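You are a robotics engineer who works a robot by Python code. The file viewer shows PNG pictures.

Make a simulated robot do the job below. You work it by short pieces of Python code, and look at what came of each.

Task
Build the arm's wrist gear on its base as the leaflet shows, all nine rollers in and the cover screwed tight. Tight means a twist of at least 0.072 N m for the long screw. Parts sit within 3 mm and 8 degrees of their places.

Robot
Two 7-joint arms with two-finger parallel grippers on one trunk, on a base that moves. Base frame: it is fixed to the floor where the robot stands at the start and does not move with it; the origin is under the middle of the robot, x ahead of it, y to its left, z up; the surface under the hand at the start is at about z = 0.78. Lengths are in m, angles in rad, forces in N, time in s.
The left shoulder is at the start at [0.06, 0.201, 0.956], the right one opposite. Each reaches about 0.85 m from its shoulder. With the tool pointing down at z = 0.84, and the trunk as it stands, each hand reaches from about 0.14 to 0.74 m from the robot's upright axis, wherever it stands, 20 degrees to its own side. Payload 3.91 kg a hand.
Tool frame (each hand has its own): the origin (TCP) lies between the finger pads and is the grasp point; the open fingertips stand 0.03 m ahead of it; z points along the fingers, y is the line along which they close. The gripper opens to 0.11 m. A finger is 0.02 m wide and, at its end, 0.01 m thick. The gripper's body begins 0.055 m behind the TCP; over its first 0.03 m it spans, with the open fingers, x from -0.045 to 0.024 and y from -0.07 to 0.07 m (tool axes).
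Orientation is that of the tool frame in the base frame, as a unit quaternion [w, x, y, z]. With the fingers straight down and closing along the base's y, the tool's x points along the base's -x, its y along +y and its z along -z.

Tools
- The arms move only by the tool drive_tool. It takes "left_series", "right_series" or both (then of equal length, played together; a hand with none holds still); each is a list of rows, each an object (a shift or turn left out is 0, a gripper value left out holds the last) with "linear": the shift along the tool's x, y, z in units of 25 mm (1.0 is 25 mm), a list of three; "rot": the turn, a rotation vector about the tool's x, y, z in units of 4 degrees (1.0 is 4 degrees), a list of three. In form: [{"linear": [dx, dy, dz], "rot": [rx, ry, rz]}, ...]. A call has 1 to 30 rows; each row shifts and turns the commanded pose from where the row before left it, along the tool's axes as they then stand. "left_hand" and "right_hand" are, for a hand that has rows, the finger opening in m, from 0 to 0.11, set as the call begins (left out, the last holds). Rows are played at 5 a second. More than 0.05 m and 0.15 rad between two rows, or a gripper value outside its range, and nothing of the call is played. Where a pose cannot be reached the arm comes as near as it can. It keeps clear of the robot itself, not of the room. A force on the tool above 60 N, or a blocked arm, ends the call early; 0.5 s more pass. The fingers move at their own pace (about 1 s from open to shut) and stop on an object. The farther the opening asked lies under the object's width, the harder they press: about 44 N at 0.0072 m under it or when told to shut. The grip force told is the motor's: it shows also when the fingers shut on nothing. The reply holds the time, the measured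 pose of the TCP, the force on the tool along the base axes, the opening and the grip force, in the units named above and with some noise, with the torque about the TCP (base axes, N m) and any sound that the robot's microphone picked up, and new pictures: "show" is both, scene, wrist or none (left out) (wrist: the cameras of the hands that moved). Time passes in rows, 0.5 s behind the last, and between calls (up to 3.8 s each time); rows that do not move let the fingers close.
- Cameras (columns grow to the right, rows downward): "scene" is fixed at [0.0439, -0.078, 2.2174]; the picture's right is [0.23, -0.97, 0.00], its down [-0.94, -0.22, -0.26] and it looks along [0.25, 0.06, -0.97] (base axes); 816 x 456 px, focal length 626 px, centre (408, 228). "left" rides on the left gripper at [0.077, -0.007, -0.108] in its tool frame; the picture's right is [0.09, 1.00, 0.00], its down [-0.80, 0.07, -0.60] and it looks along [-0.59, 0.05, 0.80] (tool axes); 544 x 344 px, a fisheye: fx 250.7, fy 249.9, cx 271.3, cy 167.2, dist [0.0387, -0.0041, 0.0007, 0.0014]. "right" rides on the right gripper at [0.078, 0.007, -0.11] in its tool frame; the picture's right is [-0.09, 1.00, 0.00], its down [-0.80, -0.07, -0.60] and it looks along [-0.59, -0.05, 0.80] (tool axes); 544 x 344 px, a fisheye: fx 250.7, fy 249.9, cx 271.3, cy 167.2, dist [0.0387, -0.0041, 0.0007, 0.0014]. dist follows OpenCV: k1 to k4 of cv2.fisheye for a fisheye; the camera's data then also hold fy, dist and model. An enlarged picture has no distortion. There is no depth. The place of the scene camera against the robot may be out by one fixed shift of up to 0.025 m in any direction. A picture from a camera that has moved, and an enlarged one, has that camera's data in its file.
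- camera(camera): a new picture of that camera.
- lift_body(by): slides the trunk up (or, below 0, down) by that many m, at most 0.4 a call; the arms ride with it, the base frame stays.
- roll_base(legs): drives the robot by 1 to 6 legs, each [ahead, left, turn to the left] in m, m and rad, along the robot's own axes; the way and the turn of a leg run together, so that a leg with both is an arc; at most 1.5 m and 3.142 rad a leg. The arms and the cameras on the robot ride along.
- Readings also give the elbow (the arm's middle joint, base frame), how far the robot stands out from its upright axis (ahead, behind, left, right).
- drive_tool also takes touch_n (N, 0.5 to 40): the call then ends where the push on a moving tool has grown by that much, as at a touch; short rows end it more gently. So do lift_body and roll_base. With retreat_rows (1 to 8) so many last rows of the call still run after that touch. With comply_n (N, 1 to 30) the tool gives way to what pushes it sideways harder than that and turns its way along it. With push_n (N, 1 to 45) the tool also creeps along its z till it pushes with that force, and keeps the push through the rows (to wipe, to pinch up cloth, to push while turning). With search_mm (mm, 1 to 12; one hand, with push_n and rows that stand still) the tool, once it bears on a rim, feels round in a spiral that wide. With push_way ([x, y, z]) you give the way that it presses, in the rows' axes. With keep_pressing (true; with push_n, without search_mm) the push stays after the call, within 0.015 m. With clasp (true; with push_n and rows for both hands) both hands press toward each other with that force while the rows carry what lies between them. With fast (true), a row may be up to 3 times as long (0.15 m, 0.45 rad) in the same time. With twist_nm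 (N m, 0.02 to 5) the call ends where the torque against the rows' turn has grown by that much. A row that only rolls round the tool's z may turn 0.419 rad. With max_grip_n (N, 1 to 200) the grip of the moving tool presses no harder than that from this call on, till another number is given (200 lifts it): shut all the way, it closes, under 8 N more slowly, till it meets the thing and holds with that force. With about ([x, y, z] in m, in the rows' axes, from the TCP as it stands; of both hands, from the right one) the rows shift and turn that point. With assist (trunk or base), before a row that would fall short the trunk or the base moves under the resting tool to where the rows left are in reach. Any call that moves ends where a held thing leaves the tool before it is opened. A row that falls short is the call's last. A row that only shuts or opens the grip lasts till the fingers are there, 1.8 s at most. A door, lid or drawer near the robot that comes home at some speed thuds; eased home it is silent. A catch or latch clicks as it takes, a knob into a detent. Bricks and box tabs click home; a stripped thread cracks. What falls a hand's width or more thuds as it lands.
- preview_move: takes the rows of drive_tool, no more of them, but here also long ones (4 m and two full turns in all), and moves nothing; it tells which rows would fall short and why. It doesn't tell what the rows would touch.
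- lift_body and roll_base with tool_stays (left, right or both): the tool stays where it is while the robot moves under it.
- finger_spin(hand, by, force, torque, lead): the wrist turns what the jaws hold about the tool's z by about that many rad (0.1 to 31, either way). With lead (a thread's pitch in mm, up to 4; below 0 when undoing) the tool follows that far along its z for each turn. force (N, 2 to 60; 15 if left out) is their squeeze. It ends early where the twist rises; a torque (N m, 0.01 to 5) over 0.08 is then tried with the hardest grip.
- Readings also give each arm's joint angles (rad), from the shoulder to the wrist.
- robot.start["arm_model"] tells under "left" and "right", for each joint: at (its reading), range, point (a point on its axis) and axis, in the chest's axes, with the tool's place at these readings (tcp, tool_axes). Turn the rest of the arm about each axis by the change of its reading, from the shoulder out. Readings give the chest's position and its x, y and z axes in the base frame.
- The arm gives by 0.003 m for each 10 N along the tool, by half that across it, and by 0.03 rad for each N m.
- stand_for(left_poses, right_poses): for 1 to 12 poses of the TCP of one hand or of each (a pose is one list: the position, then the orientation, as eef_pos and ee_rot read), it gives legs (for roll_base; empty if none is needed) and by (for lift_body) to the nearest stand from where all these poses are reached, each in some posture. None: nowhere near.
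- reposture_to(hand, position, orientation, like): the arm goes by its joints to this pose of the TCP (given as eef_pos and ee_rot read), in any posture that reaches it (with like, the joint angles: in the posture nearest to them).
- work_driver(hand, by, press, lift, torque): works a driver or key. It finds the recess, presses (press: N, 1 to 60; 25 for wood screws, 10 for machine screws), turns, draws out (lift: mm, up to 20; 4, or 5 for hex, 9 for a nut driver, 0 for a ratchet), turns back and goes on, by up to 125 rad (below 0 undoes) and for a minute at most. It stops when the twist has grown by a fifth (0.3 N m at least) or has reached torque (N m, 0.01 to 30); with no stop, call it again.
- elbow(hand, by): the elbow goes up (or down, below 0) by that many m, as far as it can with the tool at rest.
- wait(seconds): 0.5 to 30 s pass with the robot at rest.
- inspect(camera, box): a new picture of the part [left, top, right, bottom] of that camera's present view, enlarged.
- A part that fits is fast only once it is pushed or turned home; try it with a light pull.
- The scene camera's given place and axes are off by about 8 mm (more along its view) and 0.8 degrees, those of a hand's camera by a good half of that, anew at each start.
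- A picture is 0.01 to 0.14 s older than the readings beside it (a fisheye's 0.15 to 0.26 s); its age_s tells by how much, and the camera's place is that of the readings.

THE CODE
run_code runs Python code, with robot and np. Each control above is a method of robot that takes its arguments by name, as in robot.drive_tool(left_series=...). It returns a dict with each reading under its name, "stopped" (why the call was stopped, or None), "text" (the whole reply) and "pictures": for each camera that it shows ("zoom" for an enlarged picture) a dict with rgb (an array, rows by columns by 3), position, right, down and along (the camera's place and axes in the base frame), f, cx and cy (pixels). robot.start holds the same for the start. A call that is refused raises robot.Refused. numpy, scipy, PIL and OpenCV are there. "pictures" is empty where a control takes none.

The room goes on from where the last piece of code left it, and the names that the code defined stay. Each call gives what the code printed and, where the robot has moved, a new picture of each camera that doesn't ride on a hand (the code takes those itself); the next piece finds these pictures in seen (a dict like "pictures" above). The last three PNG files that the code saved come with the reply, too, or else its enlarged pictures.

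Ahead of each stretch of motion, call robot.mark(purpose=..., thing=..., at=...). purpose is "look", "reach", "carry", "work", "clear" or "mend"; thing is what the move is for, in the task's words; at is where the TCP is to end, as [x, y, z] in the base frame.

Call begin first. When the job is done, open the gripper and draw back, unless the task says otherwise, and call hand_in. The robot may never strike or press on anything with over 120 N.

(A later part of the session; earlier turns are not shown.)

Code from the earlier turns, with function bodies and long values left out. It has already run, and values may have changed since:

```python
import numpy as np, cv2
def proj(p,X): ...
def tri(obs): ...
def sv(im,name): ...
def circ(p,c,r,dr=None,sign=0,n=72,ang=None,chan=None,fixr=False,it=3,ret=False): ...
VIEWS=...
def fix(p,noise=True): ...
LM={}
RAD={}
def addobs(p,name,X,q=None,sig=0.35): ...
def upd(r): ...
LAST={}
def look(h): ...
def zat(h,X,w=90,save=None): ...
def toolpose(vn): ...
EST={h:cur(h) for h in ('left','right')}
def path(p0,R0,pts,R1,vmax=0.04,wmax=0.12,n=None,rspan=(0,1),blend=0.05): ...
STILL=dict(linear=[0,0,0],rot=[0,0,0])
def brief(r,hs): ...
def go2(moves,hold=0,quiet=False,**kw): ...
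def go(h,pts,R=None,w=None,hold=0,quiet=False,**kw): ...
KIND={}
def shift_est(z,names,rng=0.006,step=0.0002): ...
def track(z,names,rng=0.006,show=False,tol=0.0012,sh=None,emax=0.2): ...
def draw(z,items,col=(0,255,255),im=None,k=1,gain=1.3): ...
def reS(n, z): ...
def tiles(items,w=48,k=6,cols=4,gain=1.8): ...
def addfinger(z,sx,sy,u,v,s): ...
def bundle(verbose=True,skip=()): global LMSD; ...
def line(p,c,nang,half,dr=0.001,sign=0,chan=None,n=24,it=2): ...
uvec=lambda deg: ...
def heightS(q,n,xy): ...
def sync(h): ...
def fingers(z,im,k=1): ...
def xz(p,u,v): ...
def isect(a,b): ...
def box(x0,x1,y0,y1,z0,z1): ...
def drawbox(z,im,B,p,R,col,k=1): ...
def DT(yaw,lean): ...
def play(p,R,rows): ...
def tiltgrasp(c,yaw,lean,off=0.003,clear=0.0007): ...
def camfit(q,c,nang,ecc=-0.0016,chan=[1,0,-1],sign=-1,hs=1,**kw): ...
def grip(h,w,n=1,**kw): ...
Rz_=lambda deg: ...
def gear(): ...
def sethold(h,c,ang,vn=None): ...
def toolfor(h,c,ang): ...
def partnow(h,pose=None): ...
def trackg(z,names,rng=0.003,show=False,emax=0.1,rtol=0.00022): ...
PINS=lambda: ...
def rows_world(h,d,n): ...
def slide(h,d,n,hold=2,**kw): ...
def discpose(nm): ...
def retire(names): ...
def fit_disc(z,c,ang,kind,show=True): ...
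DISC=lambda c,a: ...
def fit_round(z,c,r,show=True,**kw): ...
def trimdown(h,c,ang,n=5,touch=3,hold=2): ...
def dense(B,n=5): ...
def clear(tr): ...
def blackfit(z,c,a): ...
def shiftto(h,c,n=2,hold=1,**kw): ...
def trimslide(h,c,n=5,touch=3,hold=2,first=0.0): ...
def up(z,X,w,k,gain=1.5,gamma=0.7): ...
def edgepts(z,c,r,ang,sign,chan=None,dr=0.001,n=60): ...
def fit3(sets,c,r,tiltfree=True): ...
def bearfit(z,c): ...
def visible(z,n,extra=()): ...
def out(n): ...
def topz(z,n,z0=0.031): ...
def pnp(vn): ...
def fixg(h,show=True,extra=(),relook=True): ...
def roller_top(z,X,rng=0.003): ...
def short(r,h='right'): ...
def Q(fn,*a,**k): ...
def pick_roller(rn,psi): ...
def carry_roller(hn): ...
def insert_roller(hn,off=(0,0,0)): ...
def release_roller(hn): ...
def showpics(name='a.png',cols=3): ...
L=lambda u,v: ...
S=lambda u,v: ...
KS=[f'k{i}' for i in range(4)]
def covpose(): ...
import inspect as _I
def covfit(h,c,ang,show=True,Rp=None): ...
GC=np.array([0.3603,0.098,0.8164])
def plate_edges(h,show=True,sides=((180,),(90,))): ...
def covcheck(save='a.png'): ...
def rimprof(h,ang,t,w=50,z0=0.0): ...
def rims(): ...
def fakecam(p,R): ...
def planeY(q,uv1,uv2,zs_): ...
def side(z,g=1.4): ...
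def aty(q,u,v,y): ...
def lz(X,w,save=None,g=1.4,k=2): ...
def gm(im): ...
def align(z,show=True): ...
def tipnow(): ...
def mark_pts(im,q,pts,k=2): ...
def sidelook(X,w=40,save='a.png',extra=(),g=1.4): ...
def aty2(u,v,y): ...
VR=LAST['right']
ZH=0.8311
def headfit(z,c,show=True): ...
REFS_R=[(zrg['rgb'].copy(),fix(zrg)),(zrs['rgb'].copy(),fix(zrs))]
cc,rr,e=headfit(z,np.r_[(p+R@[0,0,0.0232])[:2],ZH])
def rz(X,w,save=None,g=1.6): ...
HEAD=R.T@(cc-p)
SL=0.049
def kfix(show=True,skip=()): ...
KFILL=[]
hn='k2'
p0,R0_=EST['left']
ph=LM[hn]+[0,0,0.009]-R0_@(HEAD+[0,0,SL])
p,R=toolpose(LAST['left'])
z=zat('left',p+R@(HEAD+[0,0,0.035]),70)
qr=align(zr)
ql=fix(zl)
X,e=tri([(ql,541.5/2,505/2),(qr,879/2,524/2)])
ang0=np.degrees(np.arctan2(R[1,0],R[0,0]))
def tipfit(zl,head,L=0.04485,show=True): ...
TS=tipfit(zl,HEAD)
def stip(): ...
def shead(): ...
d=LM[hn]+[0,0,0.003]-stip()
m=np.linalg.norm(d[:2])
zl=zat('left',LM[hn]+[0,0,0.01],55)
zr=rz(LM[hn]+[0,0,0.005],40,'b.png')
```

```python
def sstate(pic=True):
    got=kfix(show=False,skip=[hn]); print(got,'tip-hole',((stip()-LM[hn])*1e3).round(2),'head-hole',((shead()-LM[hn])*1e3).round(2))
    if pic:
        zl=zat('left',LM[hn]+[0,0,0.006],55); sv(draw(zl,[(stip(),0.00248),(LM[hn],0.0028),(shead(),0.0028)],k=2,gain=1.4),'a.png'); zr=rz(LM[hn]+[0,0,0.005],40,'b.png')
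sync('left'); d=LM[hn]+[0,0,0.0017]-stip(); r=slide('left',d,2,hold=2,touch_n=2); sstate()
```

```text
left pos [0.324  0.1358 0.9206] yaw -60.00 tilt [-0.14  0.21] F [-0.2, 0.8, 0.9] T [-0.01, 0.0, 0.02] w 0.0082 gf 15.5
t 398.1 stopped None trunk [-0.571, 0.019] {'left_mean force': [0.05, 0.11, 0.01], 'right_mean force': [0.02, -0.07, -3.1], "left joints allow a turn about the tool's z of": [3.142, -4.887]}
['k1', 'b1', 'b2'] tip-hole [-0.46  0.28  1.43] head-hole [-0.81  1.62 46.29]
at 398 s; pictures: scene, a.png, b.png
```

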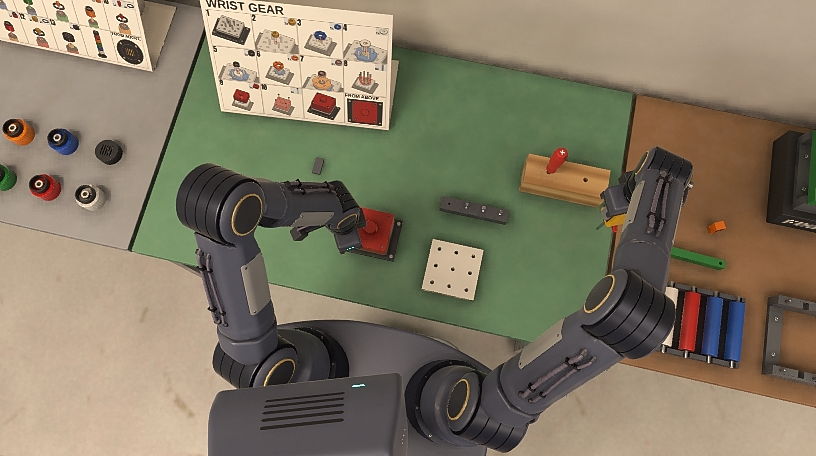

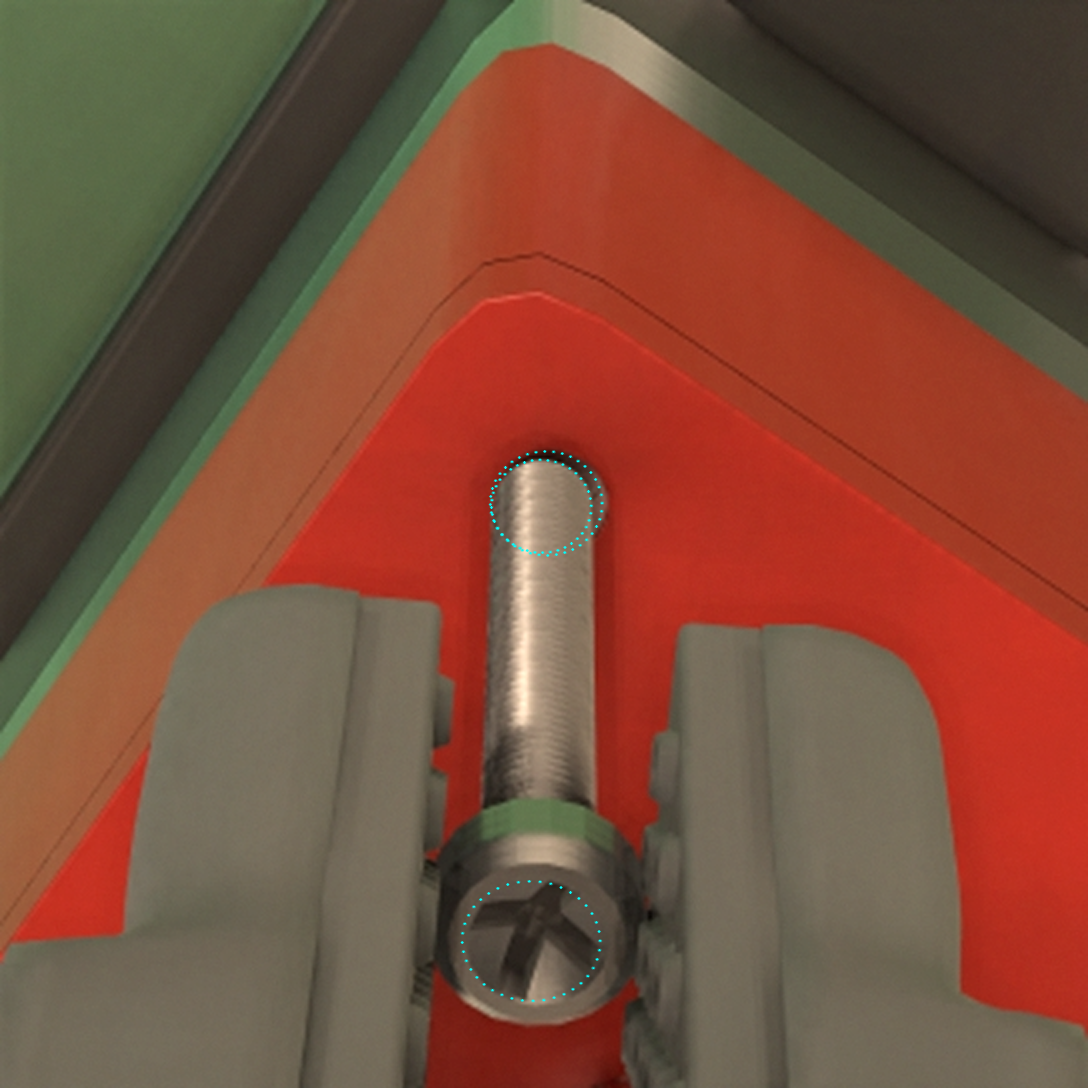

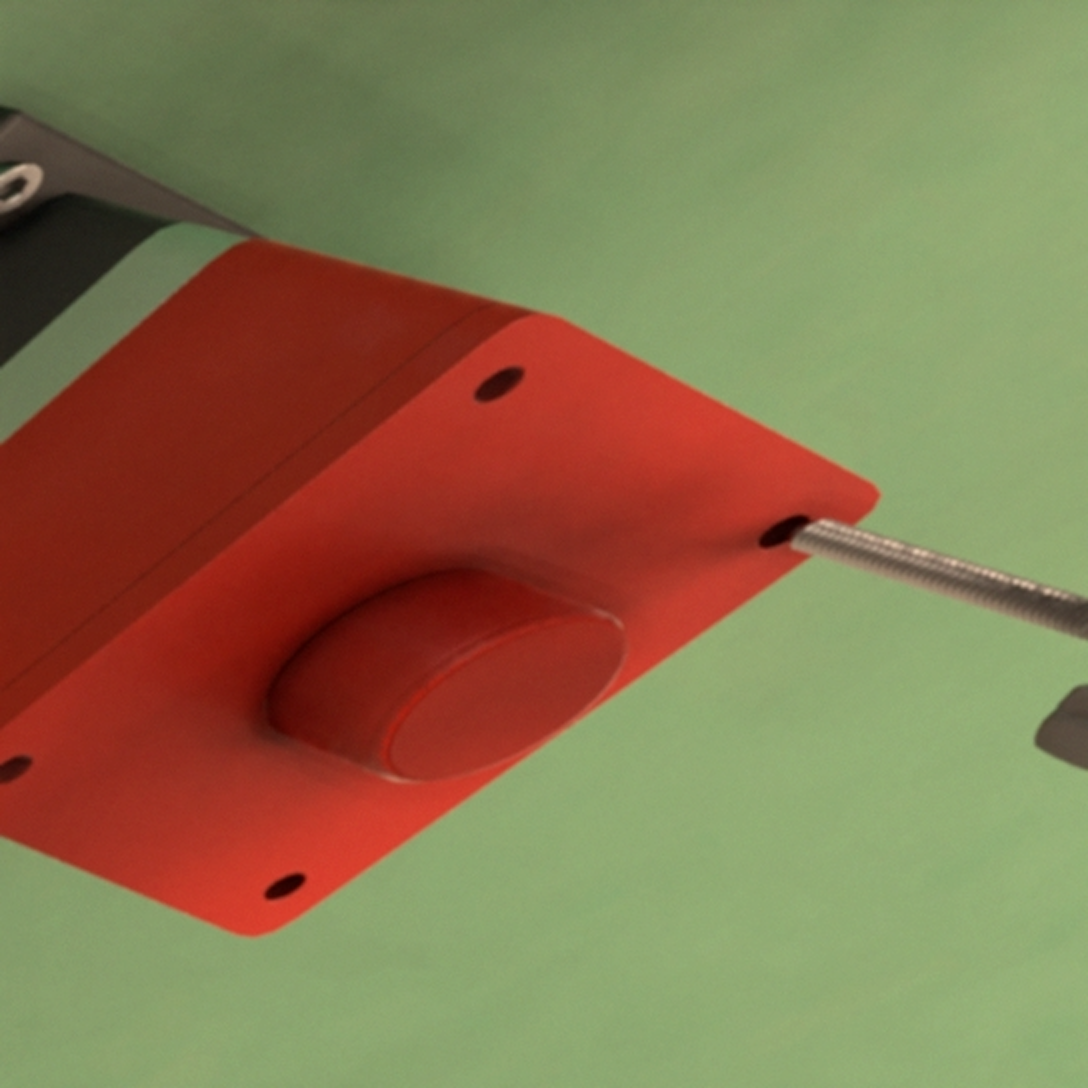

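```python
zl=VIEWS[LAST['left']]['zs'][-1]; zr=VIEWS[VR]['zs'][-1]; ql=fix(zl); qr=align(zr)
def rtip(zr,qr,X0,show=True):
    """screw tip in the right side view: fit the far end arc"""
    o=qr['position']; a=np.degrees(np.arctan2(o[1]-X0[1],o[0]-X0[0])); 
    return a
im=cv2.resize(np.clip(zr['rgb']*1.6,0,255).astype(np.uint8),None,fx=8,fy=8,interpolation=cv2.INTER_CUBIC)
th=np.linspace(0,2*np.pi,40)
for X,rr_,col in ((LM[hn],0.0028,(0,255,255)),(stip(),0.00248,(255,255,0))):
    for u,v in proj(qr,X+rr_*np.stack([np.cos(th),np.sin(th),0*th],1))*8-.5: cv2.circle(im,(int(u),int(v)),1,col,-1)
u,v=(proj(qr,LM[hn])[0]*8).astype(int); sv(im[v-250:v+250,u-250:u+450],'a.png'); print(u,v)
X,e=tri([(ql,541.5/2,507/2),(qr,808/2,534/2)]); p,R=toolpose(LAST['left']); print('tip',((X-LM[hn])*1e3).round(2),np.round(np.array(e)*1e3,2),'in tool',(R.T@(X-p)*1e3).round(2))
```

```text
align 44 [10.21 -1.69] mad [0.84 0.53]
3123 2122
tip [-0.71  0.55  2.26] [0.07 0.07] in tool [-2.57 -0.63 66.67]
at 398 s; pictures: a.png
```

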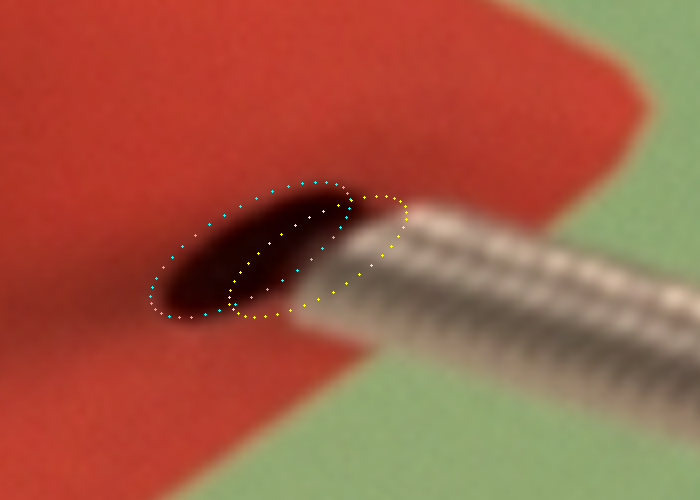

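```python
SLEN=0.0437
TS=np.array([-0.00242,-0.0006,0.0663]); sync('left'); dt=LM[hn]-stip(); dh=LM[hn]+[0.0002,0,0]-shead(); print(dt*1e3,dh*1e3)
d1=np.r_[dt[:2]*0.8,-0.0008]
rows=rows_world('left',d1,1)+rows_world('left',[0,0,-0.006],3)+rows_world('left',np.r_[dh[:2]-d1[:2],-0.016],5)+[STILL]*2
r=upd(robot.drive_tool(left_series=rows,touch_n=2.5)); brief(r,['left']); sstate()
```

```text
[ 0.7537 -0.7013 -2.6344] [  1.0053  -1.624  -46.2896]
left pos [0.3249 0.1352 0.8998] yaw -60.00 tilt [-0.3   0.17] F [0.5, 0.4, 0.0] T [0.0, -0.01, 0.01] w 0.0082 gf 15.0
t 400.5 stopped None trunk [-0.571, 0.019] {'left_mean force': [-0.37, 0.02, -0.33], 'right_mean force': [-0.28, -0.48, -3.28], "left joints allow a turn about the tool's z of": [3.142, -4.887]}
['k1', 'b1', 'b2'] tip-hole [  0.26  -0.88 -19.37] head-hole [ 0.27  0.08 24.28]
at 401 s; pictures: scene, a.png, b.png
```

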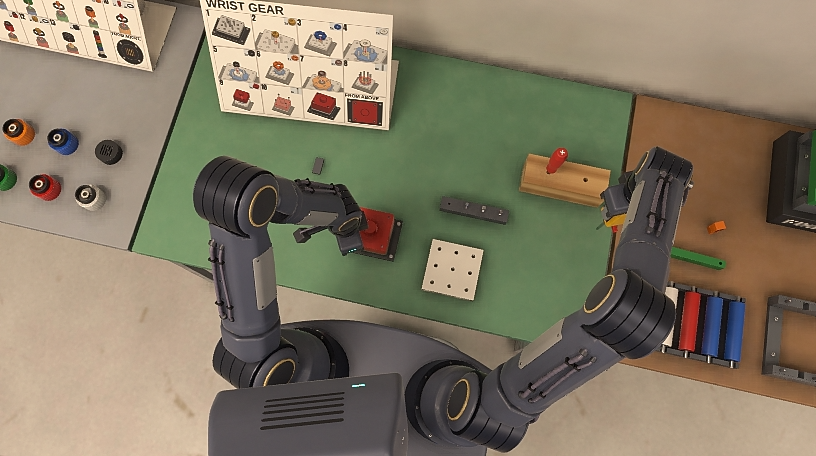

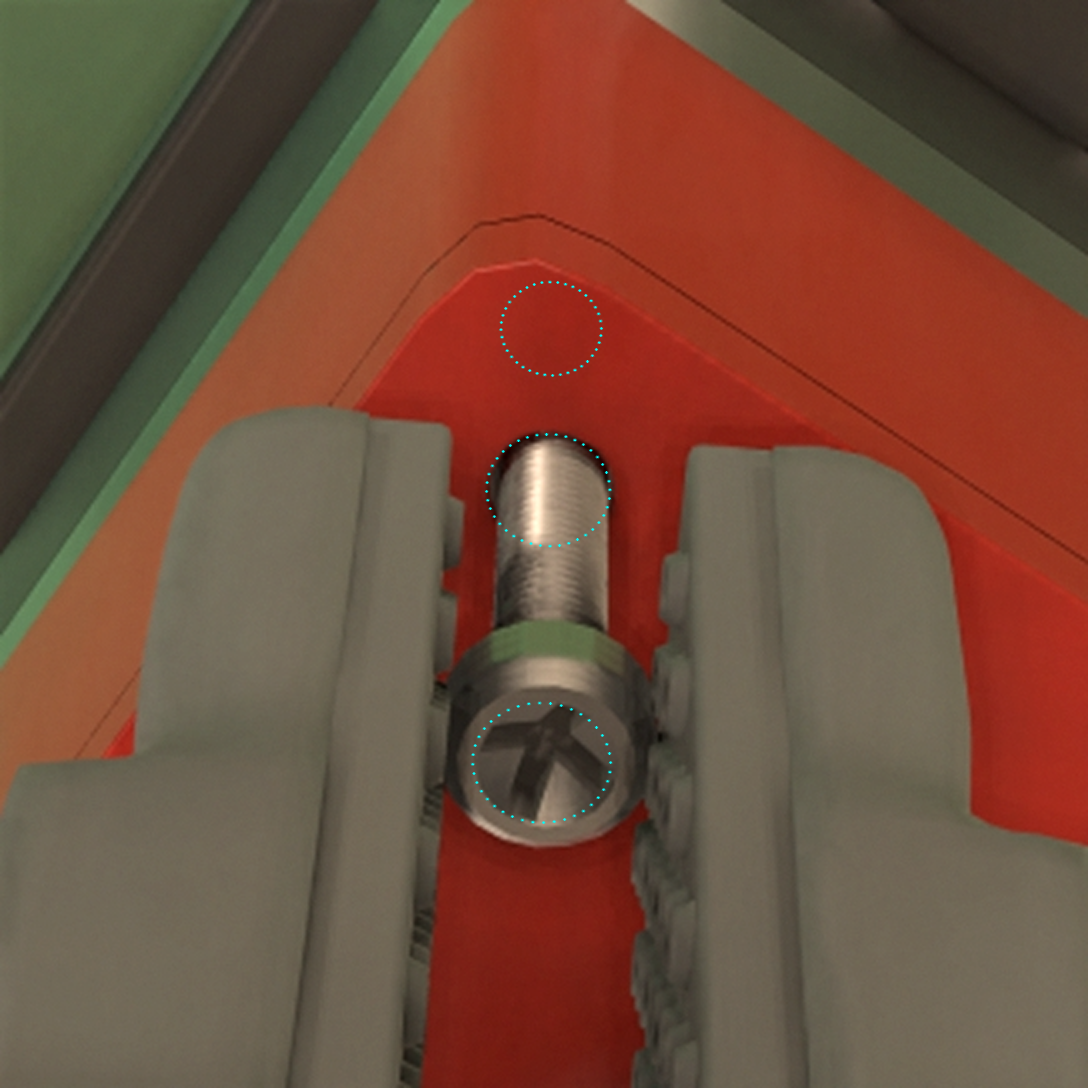

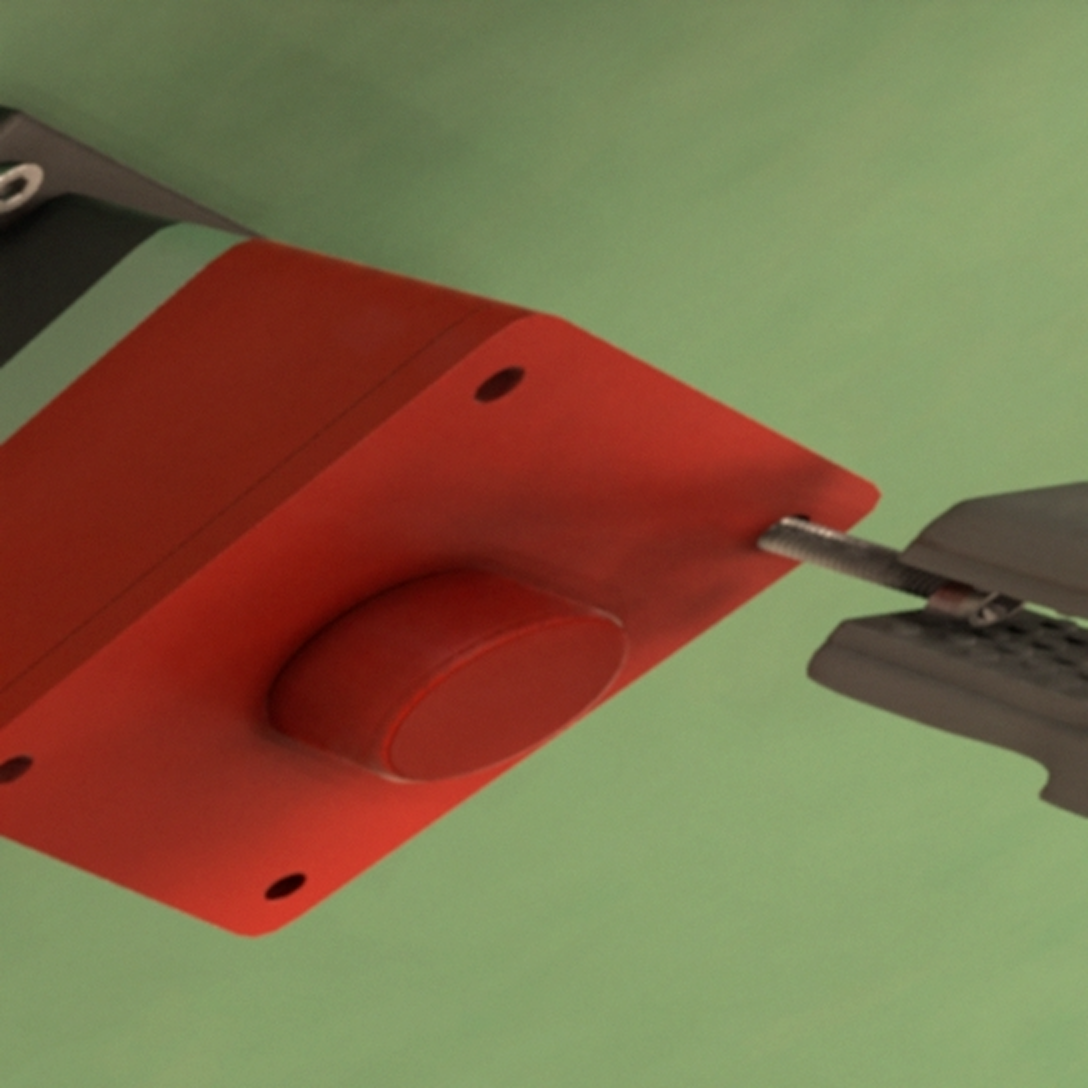

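```python
sync('left'); d=LM[hn]+[0.0002,0,0.0103]-shead(); d[:2]*=0.5
r=slide('left',d,4,hold=0,touch_n=2.5)
robot.mark(purpose='clear',thing='first screw',at=[float(x) for x in EST['left'][0]+[0,0,0.03]])
r=grip('left',0.02,2)
KFILL.append(hn); print(kfix())
zl=zat('left',LM[hn]+[0,0,0.006],55); zr=rz(LM[hn]+[0,0,0.005],40,'b.png')
def headz(zl,hn,show=True):
    q=fix(zl); best=None
    for h_ in np.arange(0.003,0.0121,0.0015):
        c1,r1,e1=circ(q,LM[hn]+[0,0,h_],0.0028,dr=0.0009,sign=1,fixr=True)
        if best is None or e1<best[1]: best=(c1,e1)
    o=q['position']; dd=best[0]-o; t=(LM[hn][:2]-o[:2])@dd[:2]/(dd[:2]@dd[:2]); X=o+t*dd
    if show: print('head top over cover',((X-LM[hn])*1e3).round(2),round(best[1],3))
    return X
X=headz(zl,hn); sv(draw(zl,[(X,0.0028)],k=2,gain=1.4),'a.png')
```

```text
left pos [0.3249 0.1343 0.886 ] yaw -60.00 tilt [-0.3   0.17] F [-0.6, -0.7, -0.6] T [-0.02, -0.01, -0.02] w 0.0082 gf 14.8
t 401.6 stopped None trunk [-0.571, 0.019] {"left joints allow a turn about the tool's z of": [3.316, -4.887]}
left pos [0.3247 0.1347 0.8856] yaw -60.00 tilt [-0.27 -0.24] F [0.1, 0.5, 0.8] T [0.02, -0.01, 0.01] w 0.0201 gf 0.1
t 402.6 stopped None trunk [-0.571, 0.019] {'left_mean force': [-0.12, -0.03, 0.12], 'right_mean force': [0.31, 0.21, -3.1], "left joints allow a turn about the tool's z of": [3.316, -4.887]}
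k1 [-0.77  0.92  0.  ] 2.79 0.021 
b1 [-0.56  0.75  0.  ] 3.96 0.02 
b2 [-0.09  0.83  0.  ] 3.93 0.018 
['k1', 'b1', 'b2']
head top over cover [0.49 0.31 8.45] 0.086
at 403 s; pictures: scene, b.png, a.png
```

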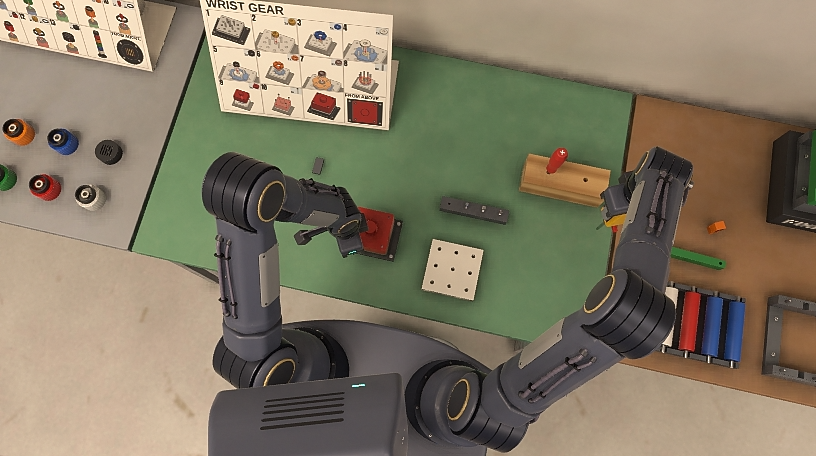

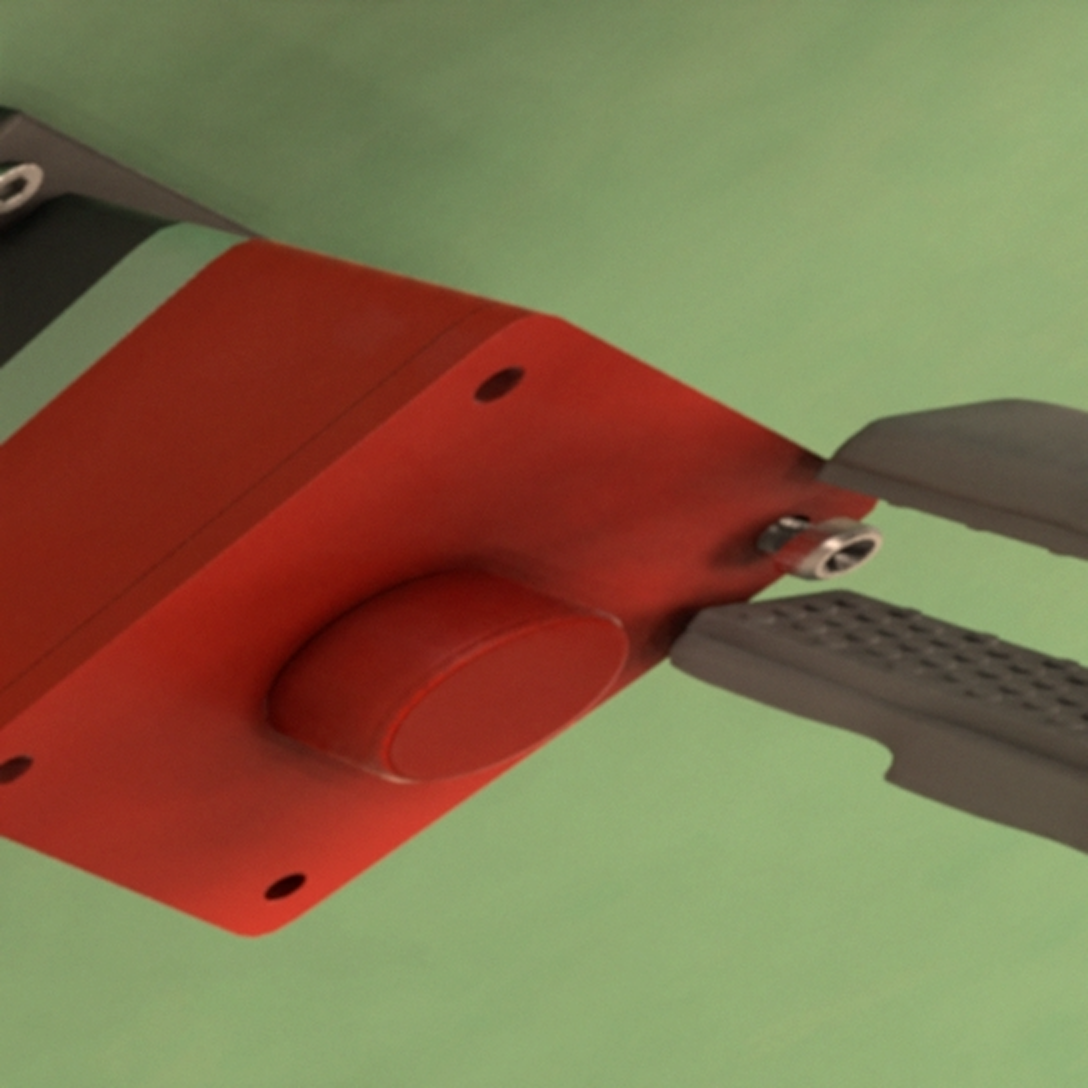

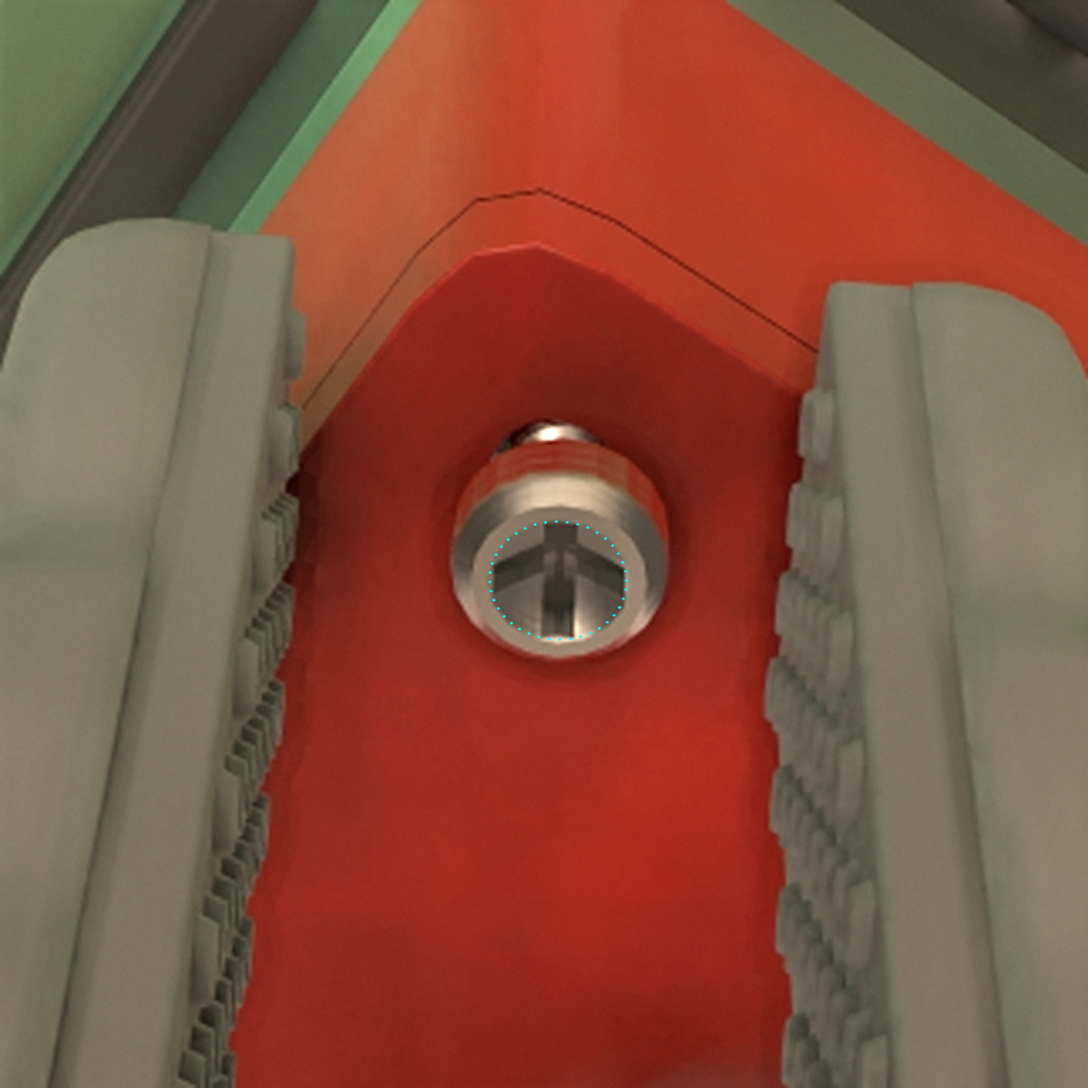

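```python
SX={'k2':X.copy()}
def pick_screw(sn,label):
    global HEAD
    sync('left'); p0=EST['left'][0]; c=LM[sn].copy(); c[2]=ZH; ph=c+[0,0,0.040]
    robot.mark(purpose='reach',thing=label,at=[float(c[0]),float(c[1]),ZH+0.0232])
    Q(go,'left',[[p0[0],p0[1],0.935],[ph[0]-0.005,ph[1]+0.01,0.925],ph],None,blend=0.03,hold=2,w=0.02,vmax=0.035)
    look('left'); z=zat('left',c,60); cc,rr,e=headfit(z,c); p,R=toolpose(LAST['left']); t=R.T@(cc-p); print('in tool',(t*1e3).round(2))
    assert np.linalg.norm(cc-c)<0.002 and abs(rr-0.0028)<0.0003 and e<0.13
    sync('left'); d=cc-(p+R@[0,0,0.0232]); m=np.linalg.norm(d[:2]); d[:2]*=max(m-0.0006,0.4*m)/m
    Q(slide,'left',d,4,0)
    r=Q(grip,'left',0.0,1,max_grip_n=15); assert 0.007<r['left_grip_width']<0.0098
    look('left'); p,R=toolpose(LAST['left']); c2=p+R@[(R.T@(c-p))[0],0,(R.T@(c-p))[2]]; z=zat('left',c2,60); cc,rr,e=headfit(z,c2); HEAD=R.T@(cc-p); print('held',(HEAD*1e3).round(2))
    sv(draw(z,[(cc,rr)],k=1,gain=1.3),'c.png'); retire([sn])
def carry_screw(label):
    global TS
    sync('left'); p0,R0_=EST['left']; ph=LM[hn]+[0,0,0.011]-R0_@(HEAD+[0,0,SLEN])
    robot.mark(purpose='carry',thing=label,at=[float(ph[0]),float(ph[1]),float(ph[2]-0.044)])
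    Q(go,'left',[[p0[0],p0[1],0.96],ph+[0,0,0.026],ph],None,hold=2,blend=0.03,vmax=0.03)
    print(kfix()); p,R=toolpose(LAST['left']); zl=zat('left',p+R@(HEAD+[0,0,0.035]),70)
    TS=tipfit(zl,HEAD,L=SLEN); print('tip-hole',((stip()-LM[hn])*1e3).round(2),'head-hole',((shead()-LM[hn])*1e3).round(2))
    sv(draw(zl,[(shead(),0.0028),(stip(),0.00248),(LM[hn],0.0028)],k=2,gain=1.4),'a.png'); zr=rz(LM[hn]+[0,0,0.012],40,'b.png')
pick_screw('s1','second screw')
hn='k1'; carry_screw('second screw')
```

```text
t 406.3 pos [ 0.4708 -0.1011  0.87  ] yaw -59.9 F [0.31, -0.23, 0.1] w 0.0201 gf 0.1 
head [ 0.47 -0.02  0.  ] 3.11 0.117
in tool [-0.22 -0.09 38.46]
Traceback (most recent call last):
  File "code156", line 23, in <module>
    pick_screw('s1','second screw')
    ~~~~~~~~~~^^^^^^^^^^^^^^^^^^^^^
  File "code156", line 9, in pick_screw
    assert np.linalg.norm(cc-c)<0.002 and abs(rr-0.0028)<0.0003 and e<0.13
           ^^^^^^^^^^^^^^^^^^^^^^^^^^^^^^^^^^^^^^^^^^^^^^^^^^^^^^^^^^^^^^^
AssertionError
at 406 s; pictures: scene, 1071_zoom.png
```

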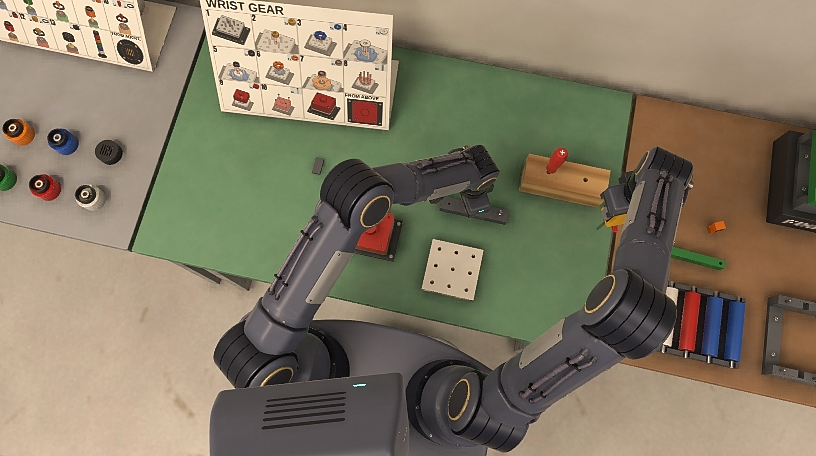

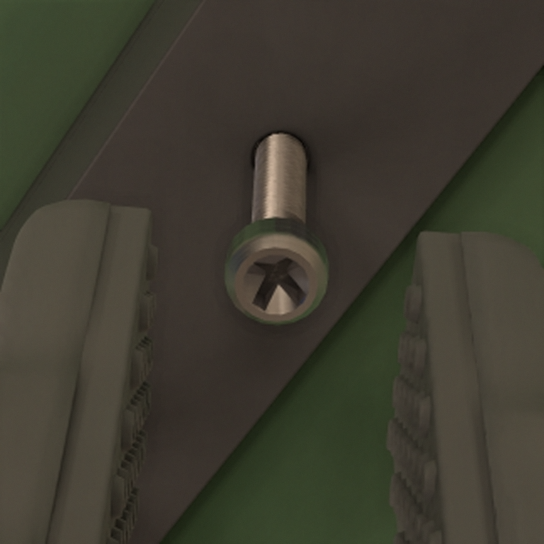

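```python
from scipy.optimize import minimize
def headfit(z,c,show=True,rng=0.002):
    q=fix(z); img=cv2.GaussianBlur(z['rgb'].astype(np.float32),(0,0),0.7); th=np.linspace(0,2*np.pi,72,endpoint=False); U=np.stack([np.cos(th),np.sin(th),0*th],1)
    rs=np.array([0.0028-1.3e-4,0.0028+1.3e-4,0.0036-1.3e-4,0.0036+1.3e-4]); P=(rs[:,None,None]*U[None]).reshape(-1,3)
    def sc(x):
        uv=(proj(q,c+[x[0]*1e-3,x[1]*1e-3,0]+P)-.5).astype(np.float32); v=cv2.remap(img,uv[:,0].reshape(4,72),uv[:,1].reshape(4,72),cv2.INTER_LINEAR)
        return -(np.sqrt(np.linalg.norm(v[1]-v[0],axis=1)).mean()+0.7*np.sqrt(np.linalg.norm(v[3]-v[2],axis=1)).mean())
    g=np.arange(-rng*1e3,rng*1e3+.01,0.125); best=min(((sc((a,b)),a,b) for a in g for b in g)); s=minimize(sc,best[1:],method='Nelder-Mead',options=dict(initial_simplex=np.array(best[1:])+np.array([[0,0],[.08,0],[0,.08]])))
    c1=c+[s.x[0]*1e-3,s.x[1]*1e-3,0]
    if show: print('head',s.x.round(2),'score',round(-s.fun,2))
    return c1,0.0028,0.05
def pinch(sn):
    global HEAD
    c=LM[sn].copy(); c[2]=ZH
    z=zat('left',c,60); cc,rr,e=headfit(z,c); p,R=toolpose(LAST['left']); t=R.T@(cc-p); print('in tool',(t*1e3).round(2)); im1=draw(z,[(cc,rr)],k=1,gain=1.3)
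    assert np.linalg.norm(cc-c)<0.002
    sync('left'); d=cc-(p+R@[0,0,0.0232]); m=np.linalg.norm(d[:2]); d[:2]*=max(m-0.0006,0.4*m)/m
    Q(slide,'left',d,4,0)
    r=Q(grip,'left',0.0,1,max_grip_n=15); assert 0.007<r['left_grip_width']<0.0098
    look('left'); p,R=toolpose(LAST['left']); c2=p+R@[(R.T@(c-p))[0],0,(R.T@(c-p))[2]]; z=zat('left',c2,60); cc,rr,e=headfit(z,c2); HEAD=R.T@(cc-p); print('held',(HEAD*1e3).round(2))
    sv(np.hstack([im1,draw(z,[(cc,rr)],k=1,gain=1.3)]),'c.png'); retire([sn])
def pick_screw(sn,label):
    sync('left'); p0=EST['left'][0]; c=LM[sn].copy(); c[2]=ZH; ph=c+[0,0,0.040]
    robot.mark(purpose='reach',thing=label,at=[float(c[0]),float(c[1]),ZH+0.0232])
    Q(go,'left',[[p0[0],p0[1],0.935],[ph[0]-0.005,ph[1]+0.01,0.925],ph],None,blend=0.03,hold=2,w=0.02,vmax=0.035)
    look('left'); pinch(sn)
pinch('s1')
hn='k1'; carry_screw('second screw')
```

```text
head [ 0.67 -0.48] score 8.51
in tool [-0.71 -0.15 38.46]
  t 407.5 pos [ 0.4715 -0.1011  0.8545] yaw -59.9 F [0.4, 1.4, -0.3] w 0.0201 gf 0.1 
  t 408.6 pos [ 0.471  -0.1026  0.853 ] yaw -60.0 F [-0.09, -0.09, -0.03] w 0.0082 gf 9.4 
head [-0.47  0.19] score 9.54
held [ 1.26 -0.31 22.7 ]
  t 413.0 pos [0.3951 0.1324 0.9306] yaw -60.1 F [0.03, -0.08, -0.1] w 0.0078 gf 31.2 
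k1 [-0.33  0.35  0.  ] 2.81 0.031 
k3 [-0.07  0.82  0.  ] 2.84 0.024 
b1 [-0.48  0.24  0.  ] 3.95 0.024 
b2 [-0.18  0.28  0.  ] 3.89 0.024 
['k1', 'k3', 'b1', 'b2']
tip in tool [ 1.59 -0.2  66.4 ] 0.016
tip-hole [ 0.16  1.32 11.59] head-hole [ 0.4   0.85 55.29]
at 413 s; pictures: scene, c.png, a.png, b.png
```

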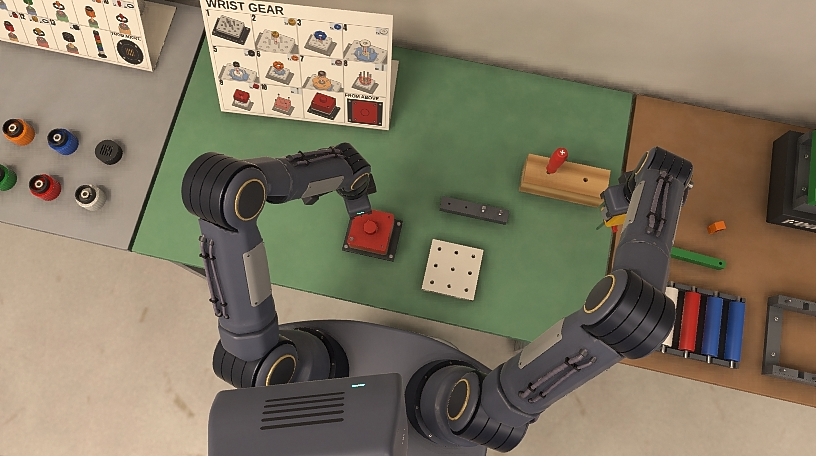

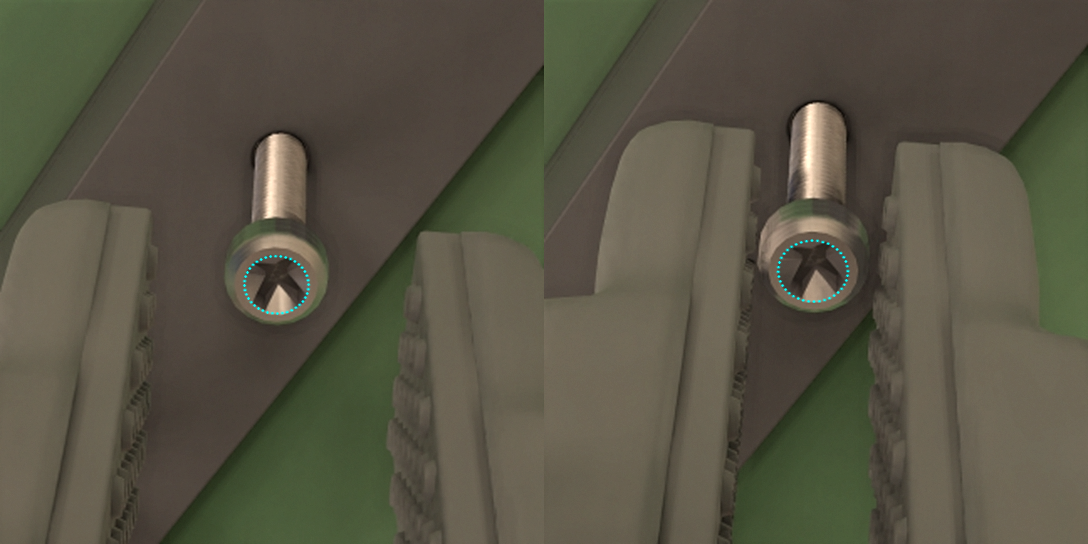

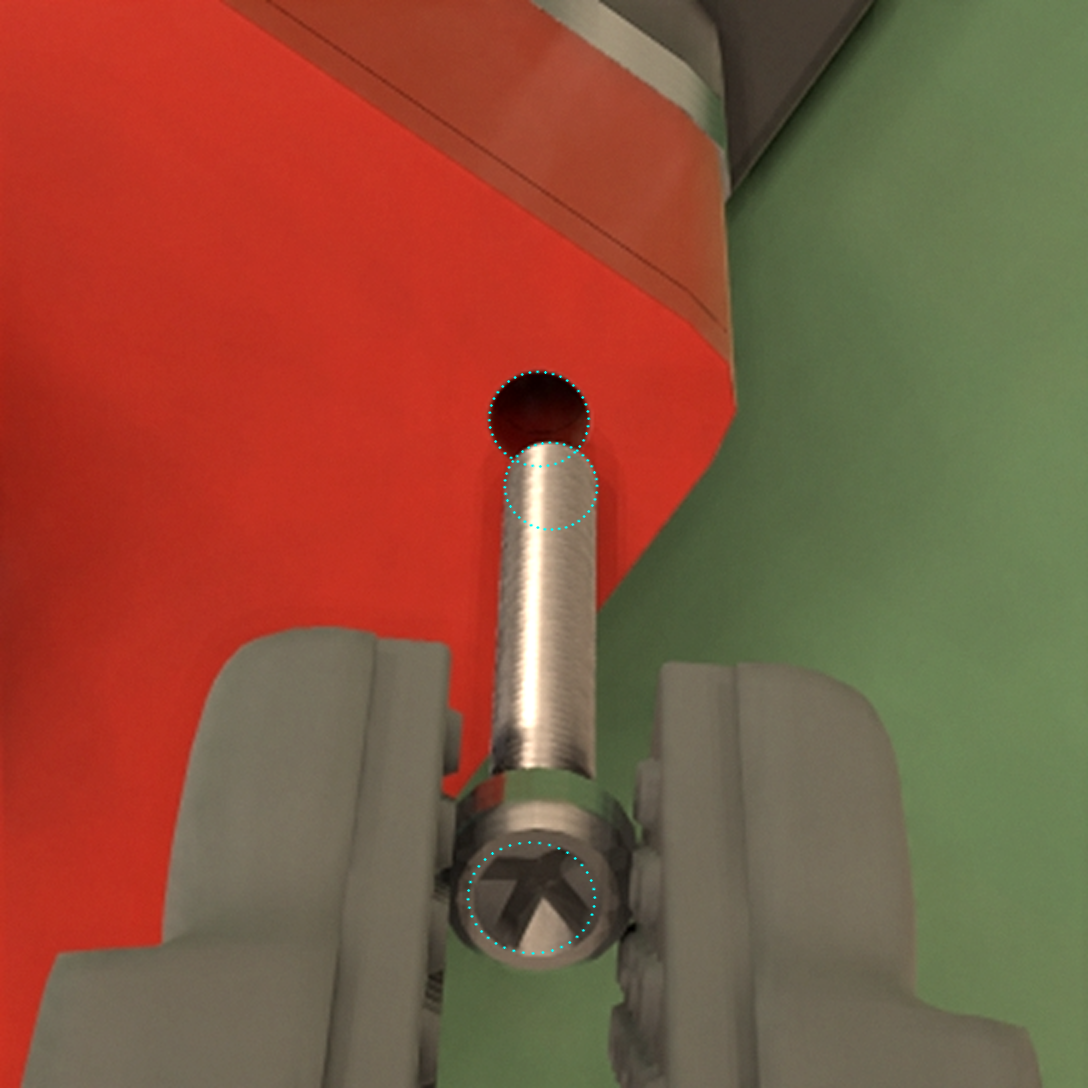

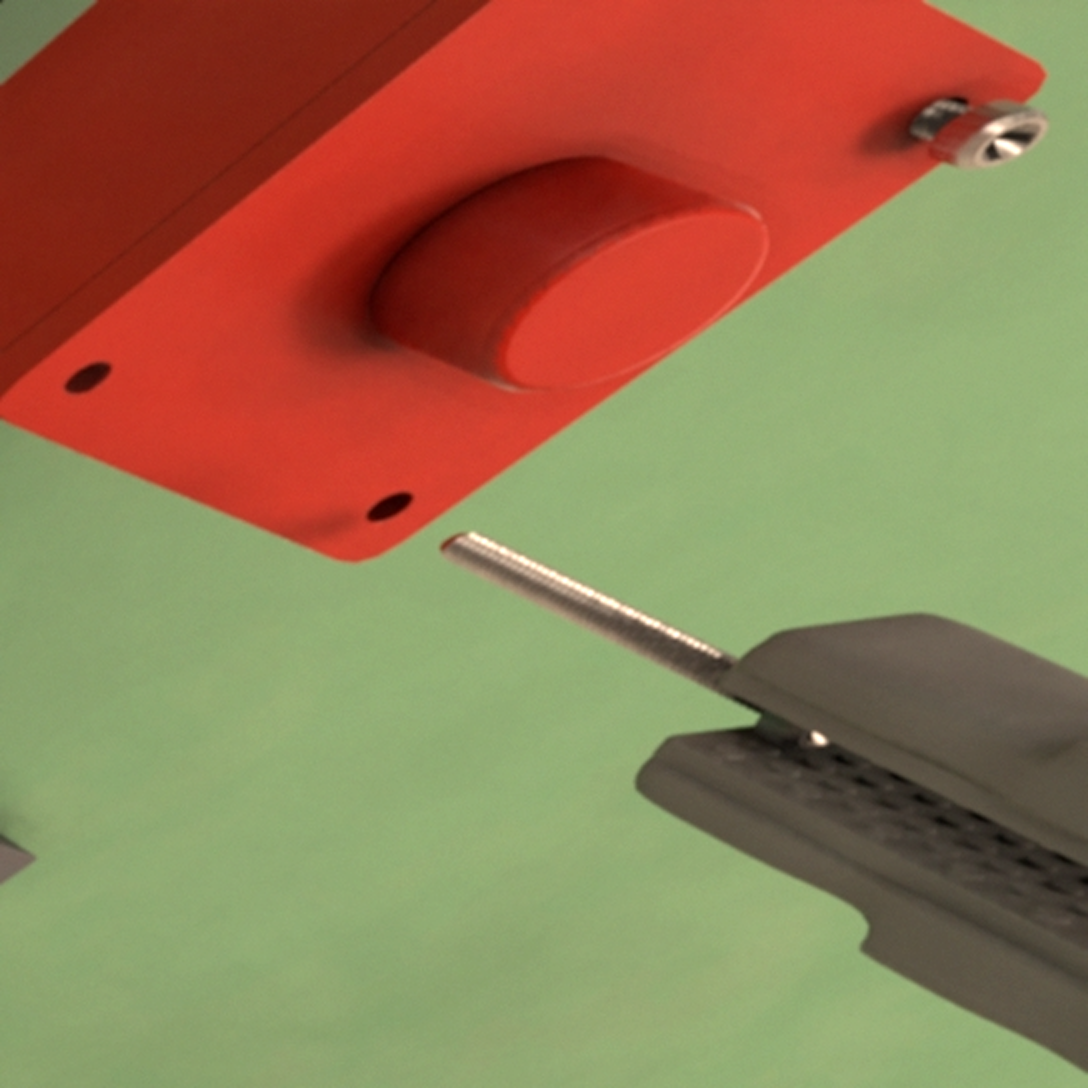

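```python
def approach_screw():
    sync('left'); d=LM[hn]+[0,0,0.0028]-stip(); m=np.linalg.norm(d[:2]); d[:2]*=max(m-0.0003,0.6*m)/m
    Q(slide,'left',d,3,2); sstate()
approach_screw()
```

```text
t 414.1 pos [0.3963 0.1321 0.9229] yaw -60.1 F [0.13, 0.16, -0.11] w 0.0078 gf 31.7 
['k3', 'b1', 'b2'] tip-hole [0.03 0.41 2.73] head-hole [ 0.23 -0.1  46.44]
at 414 s; pictures: scene, a.png, b.png
```

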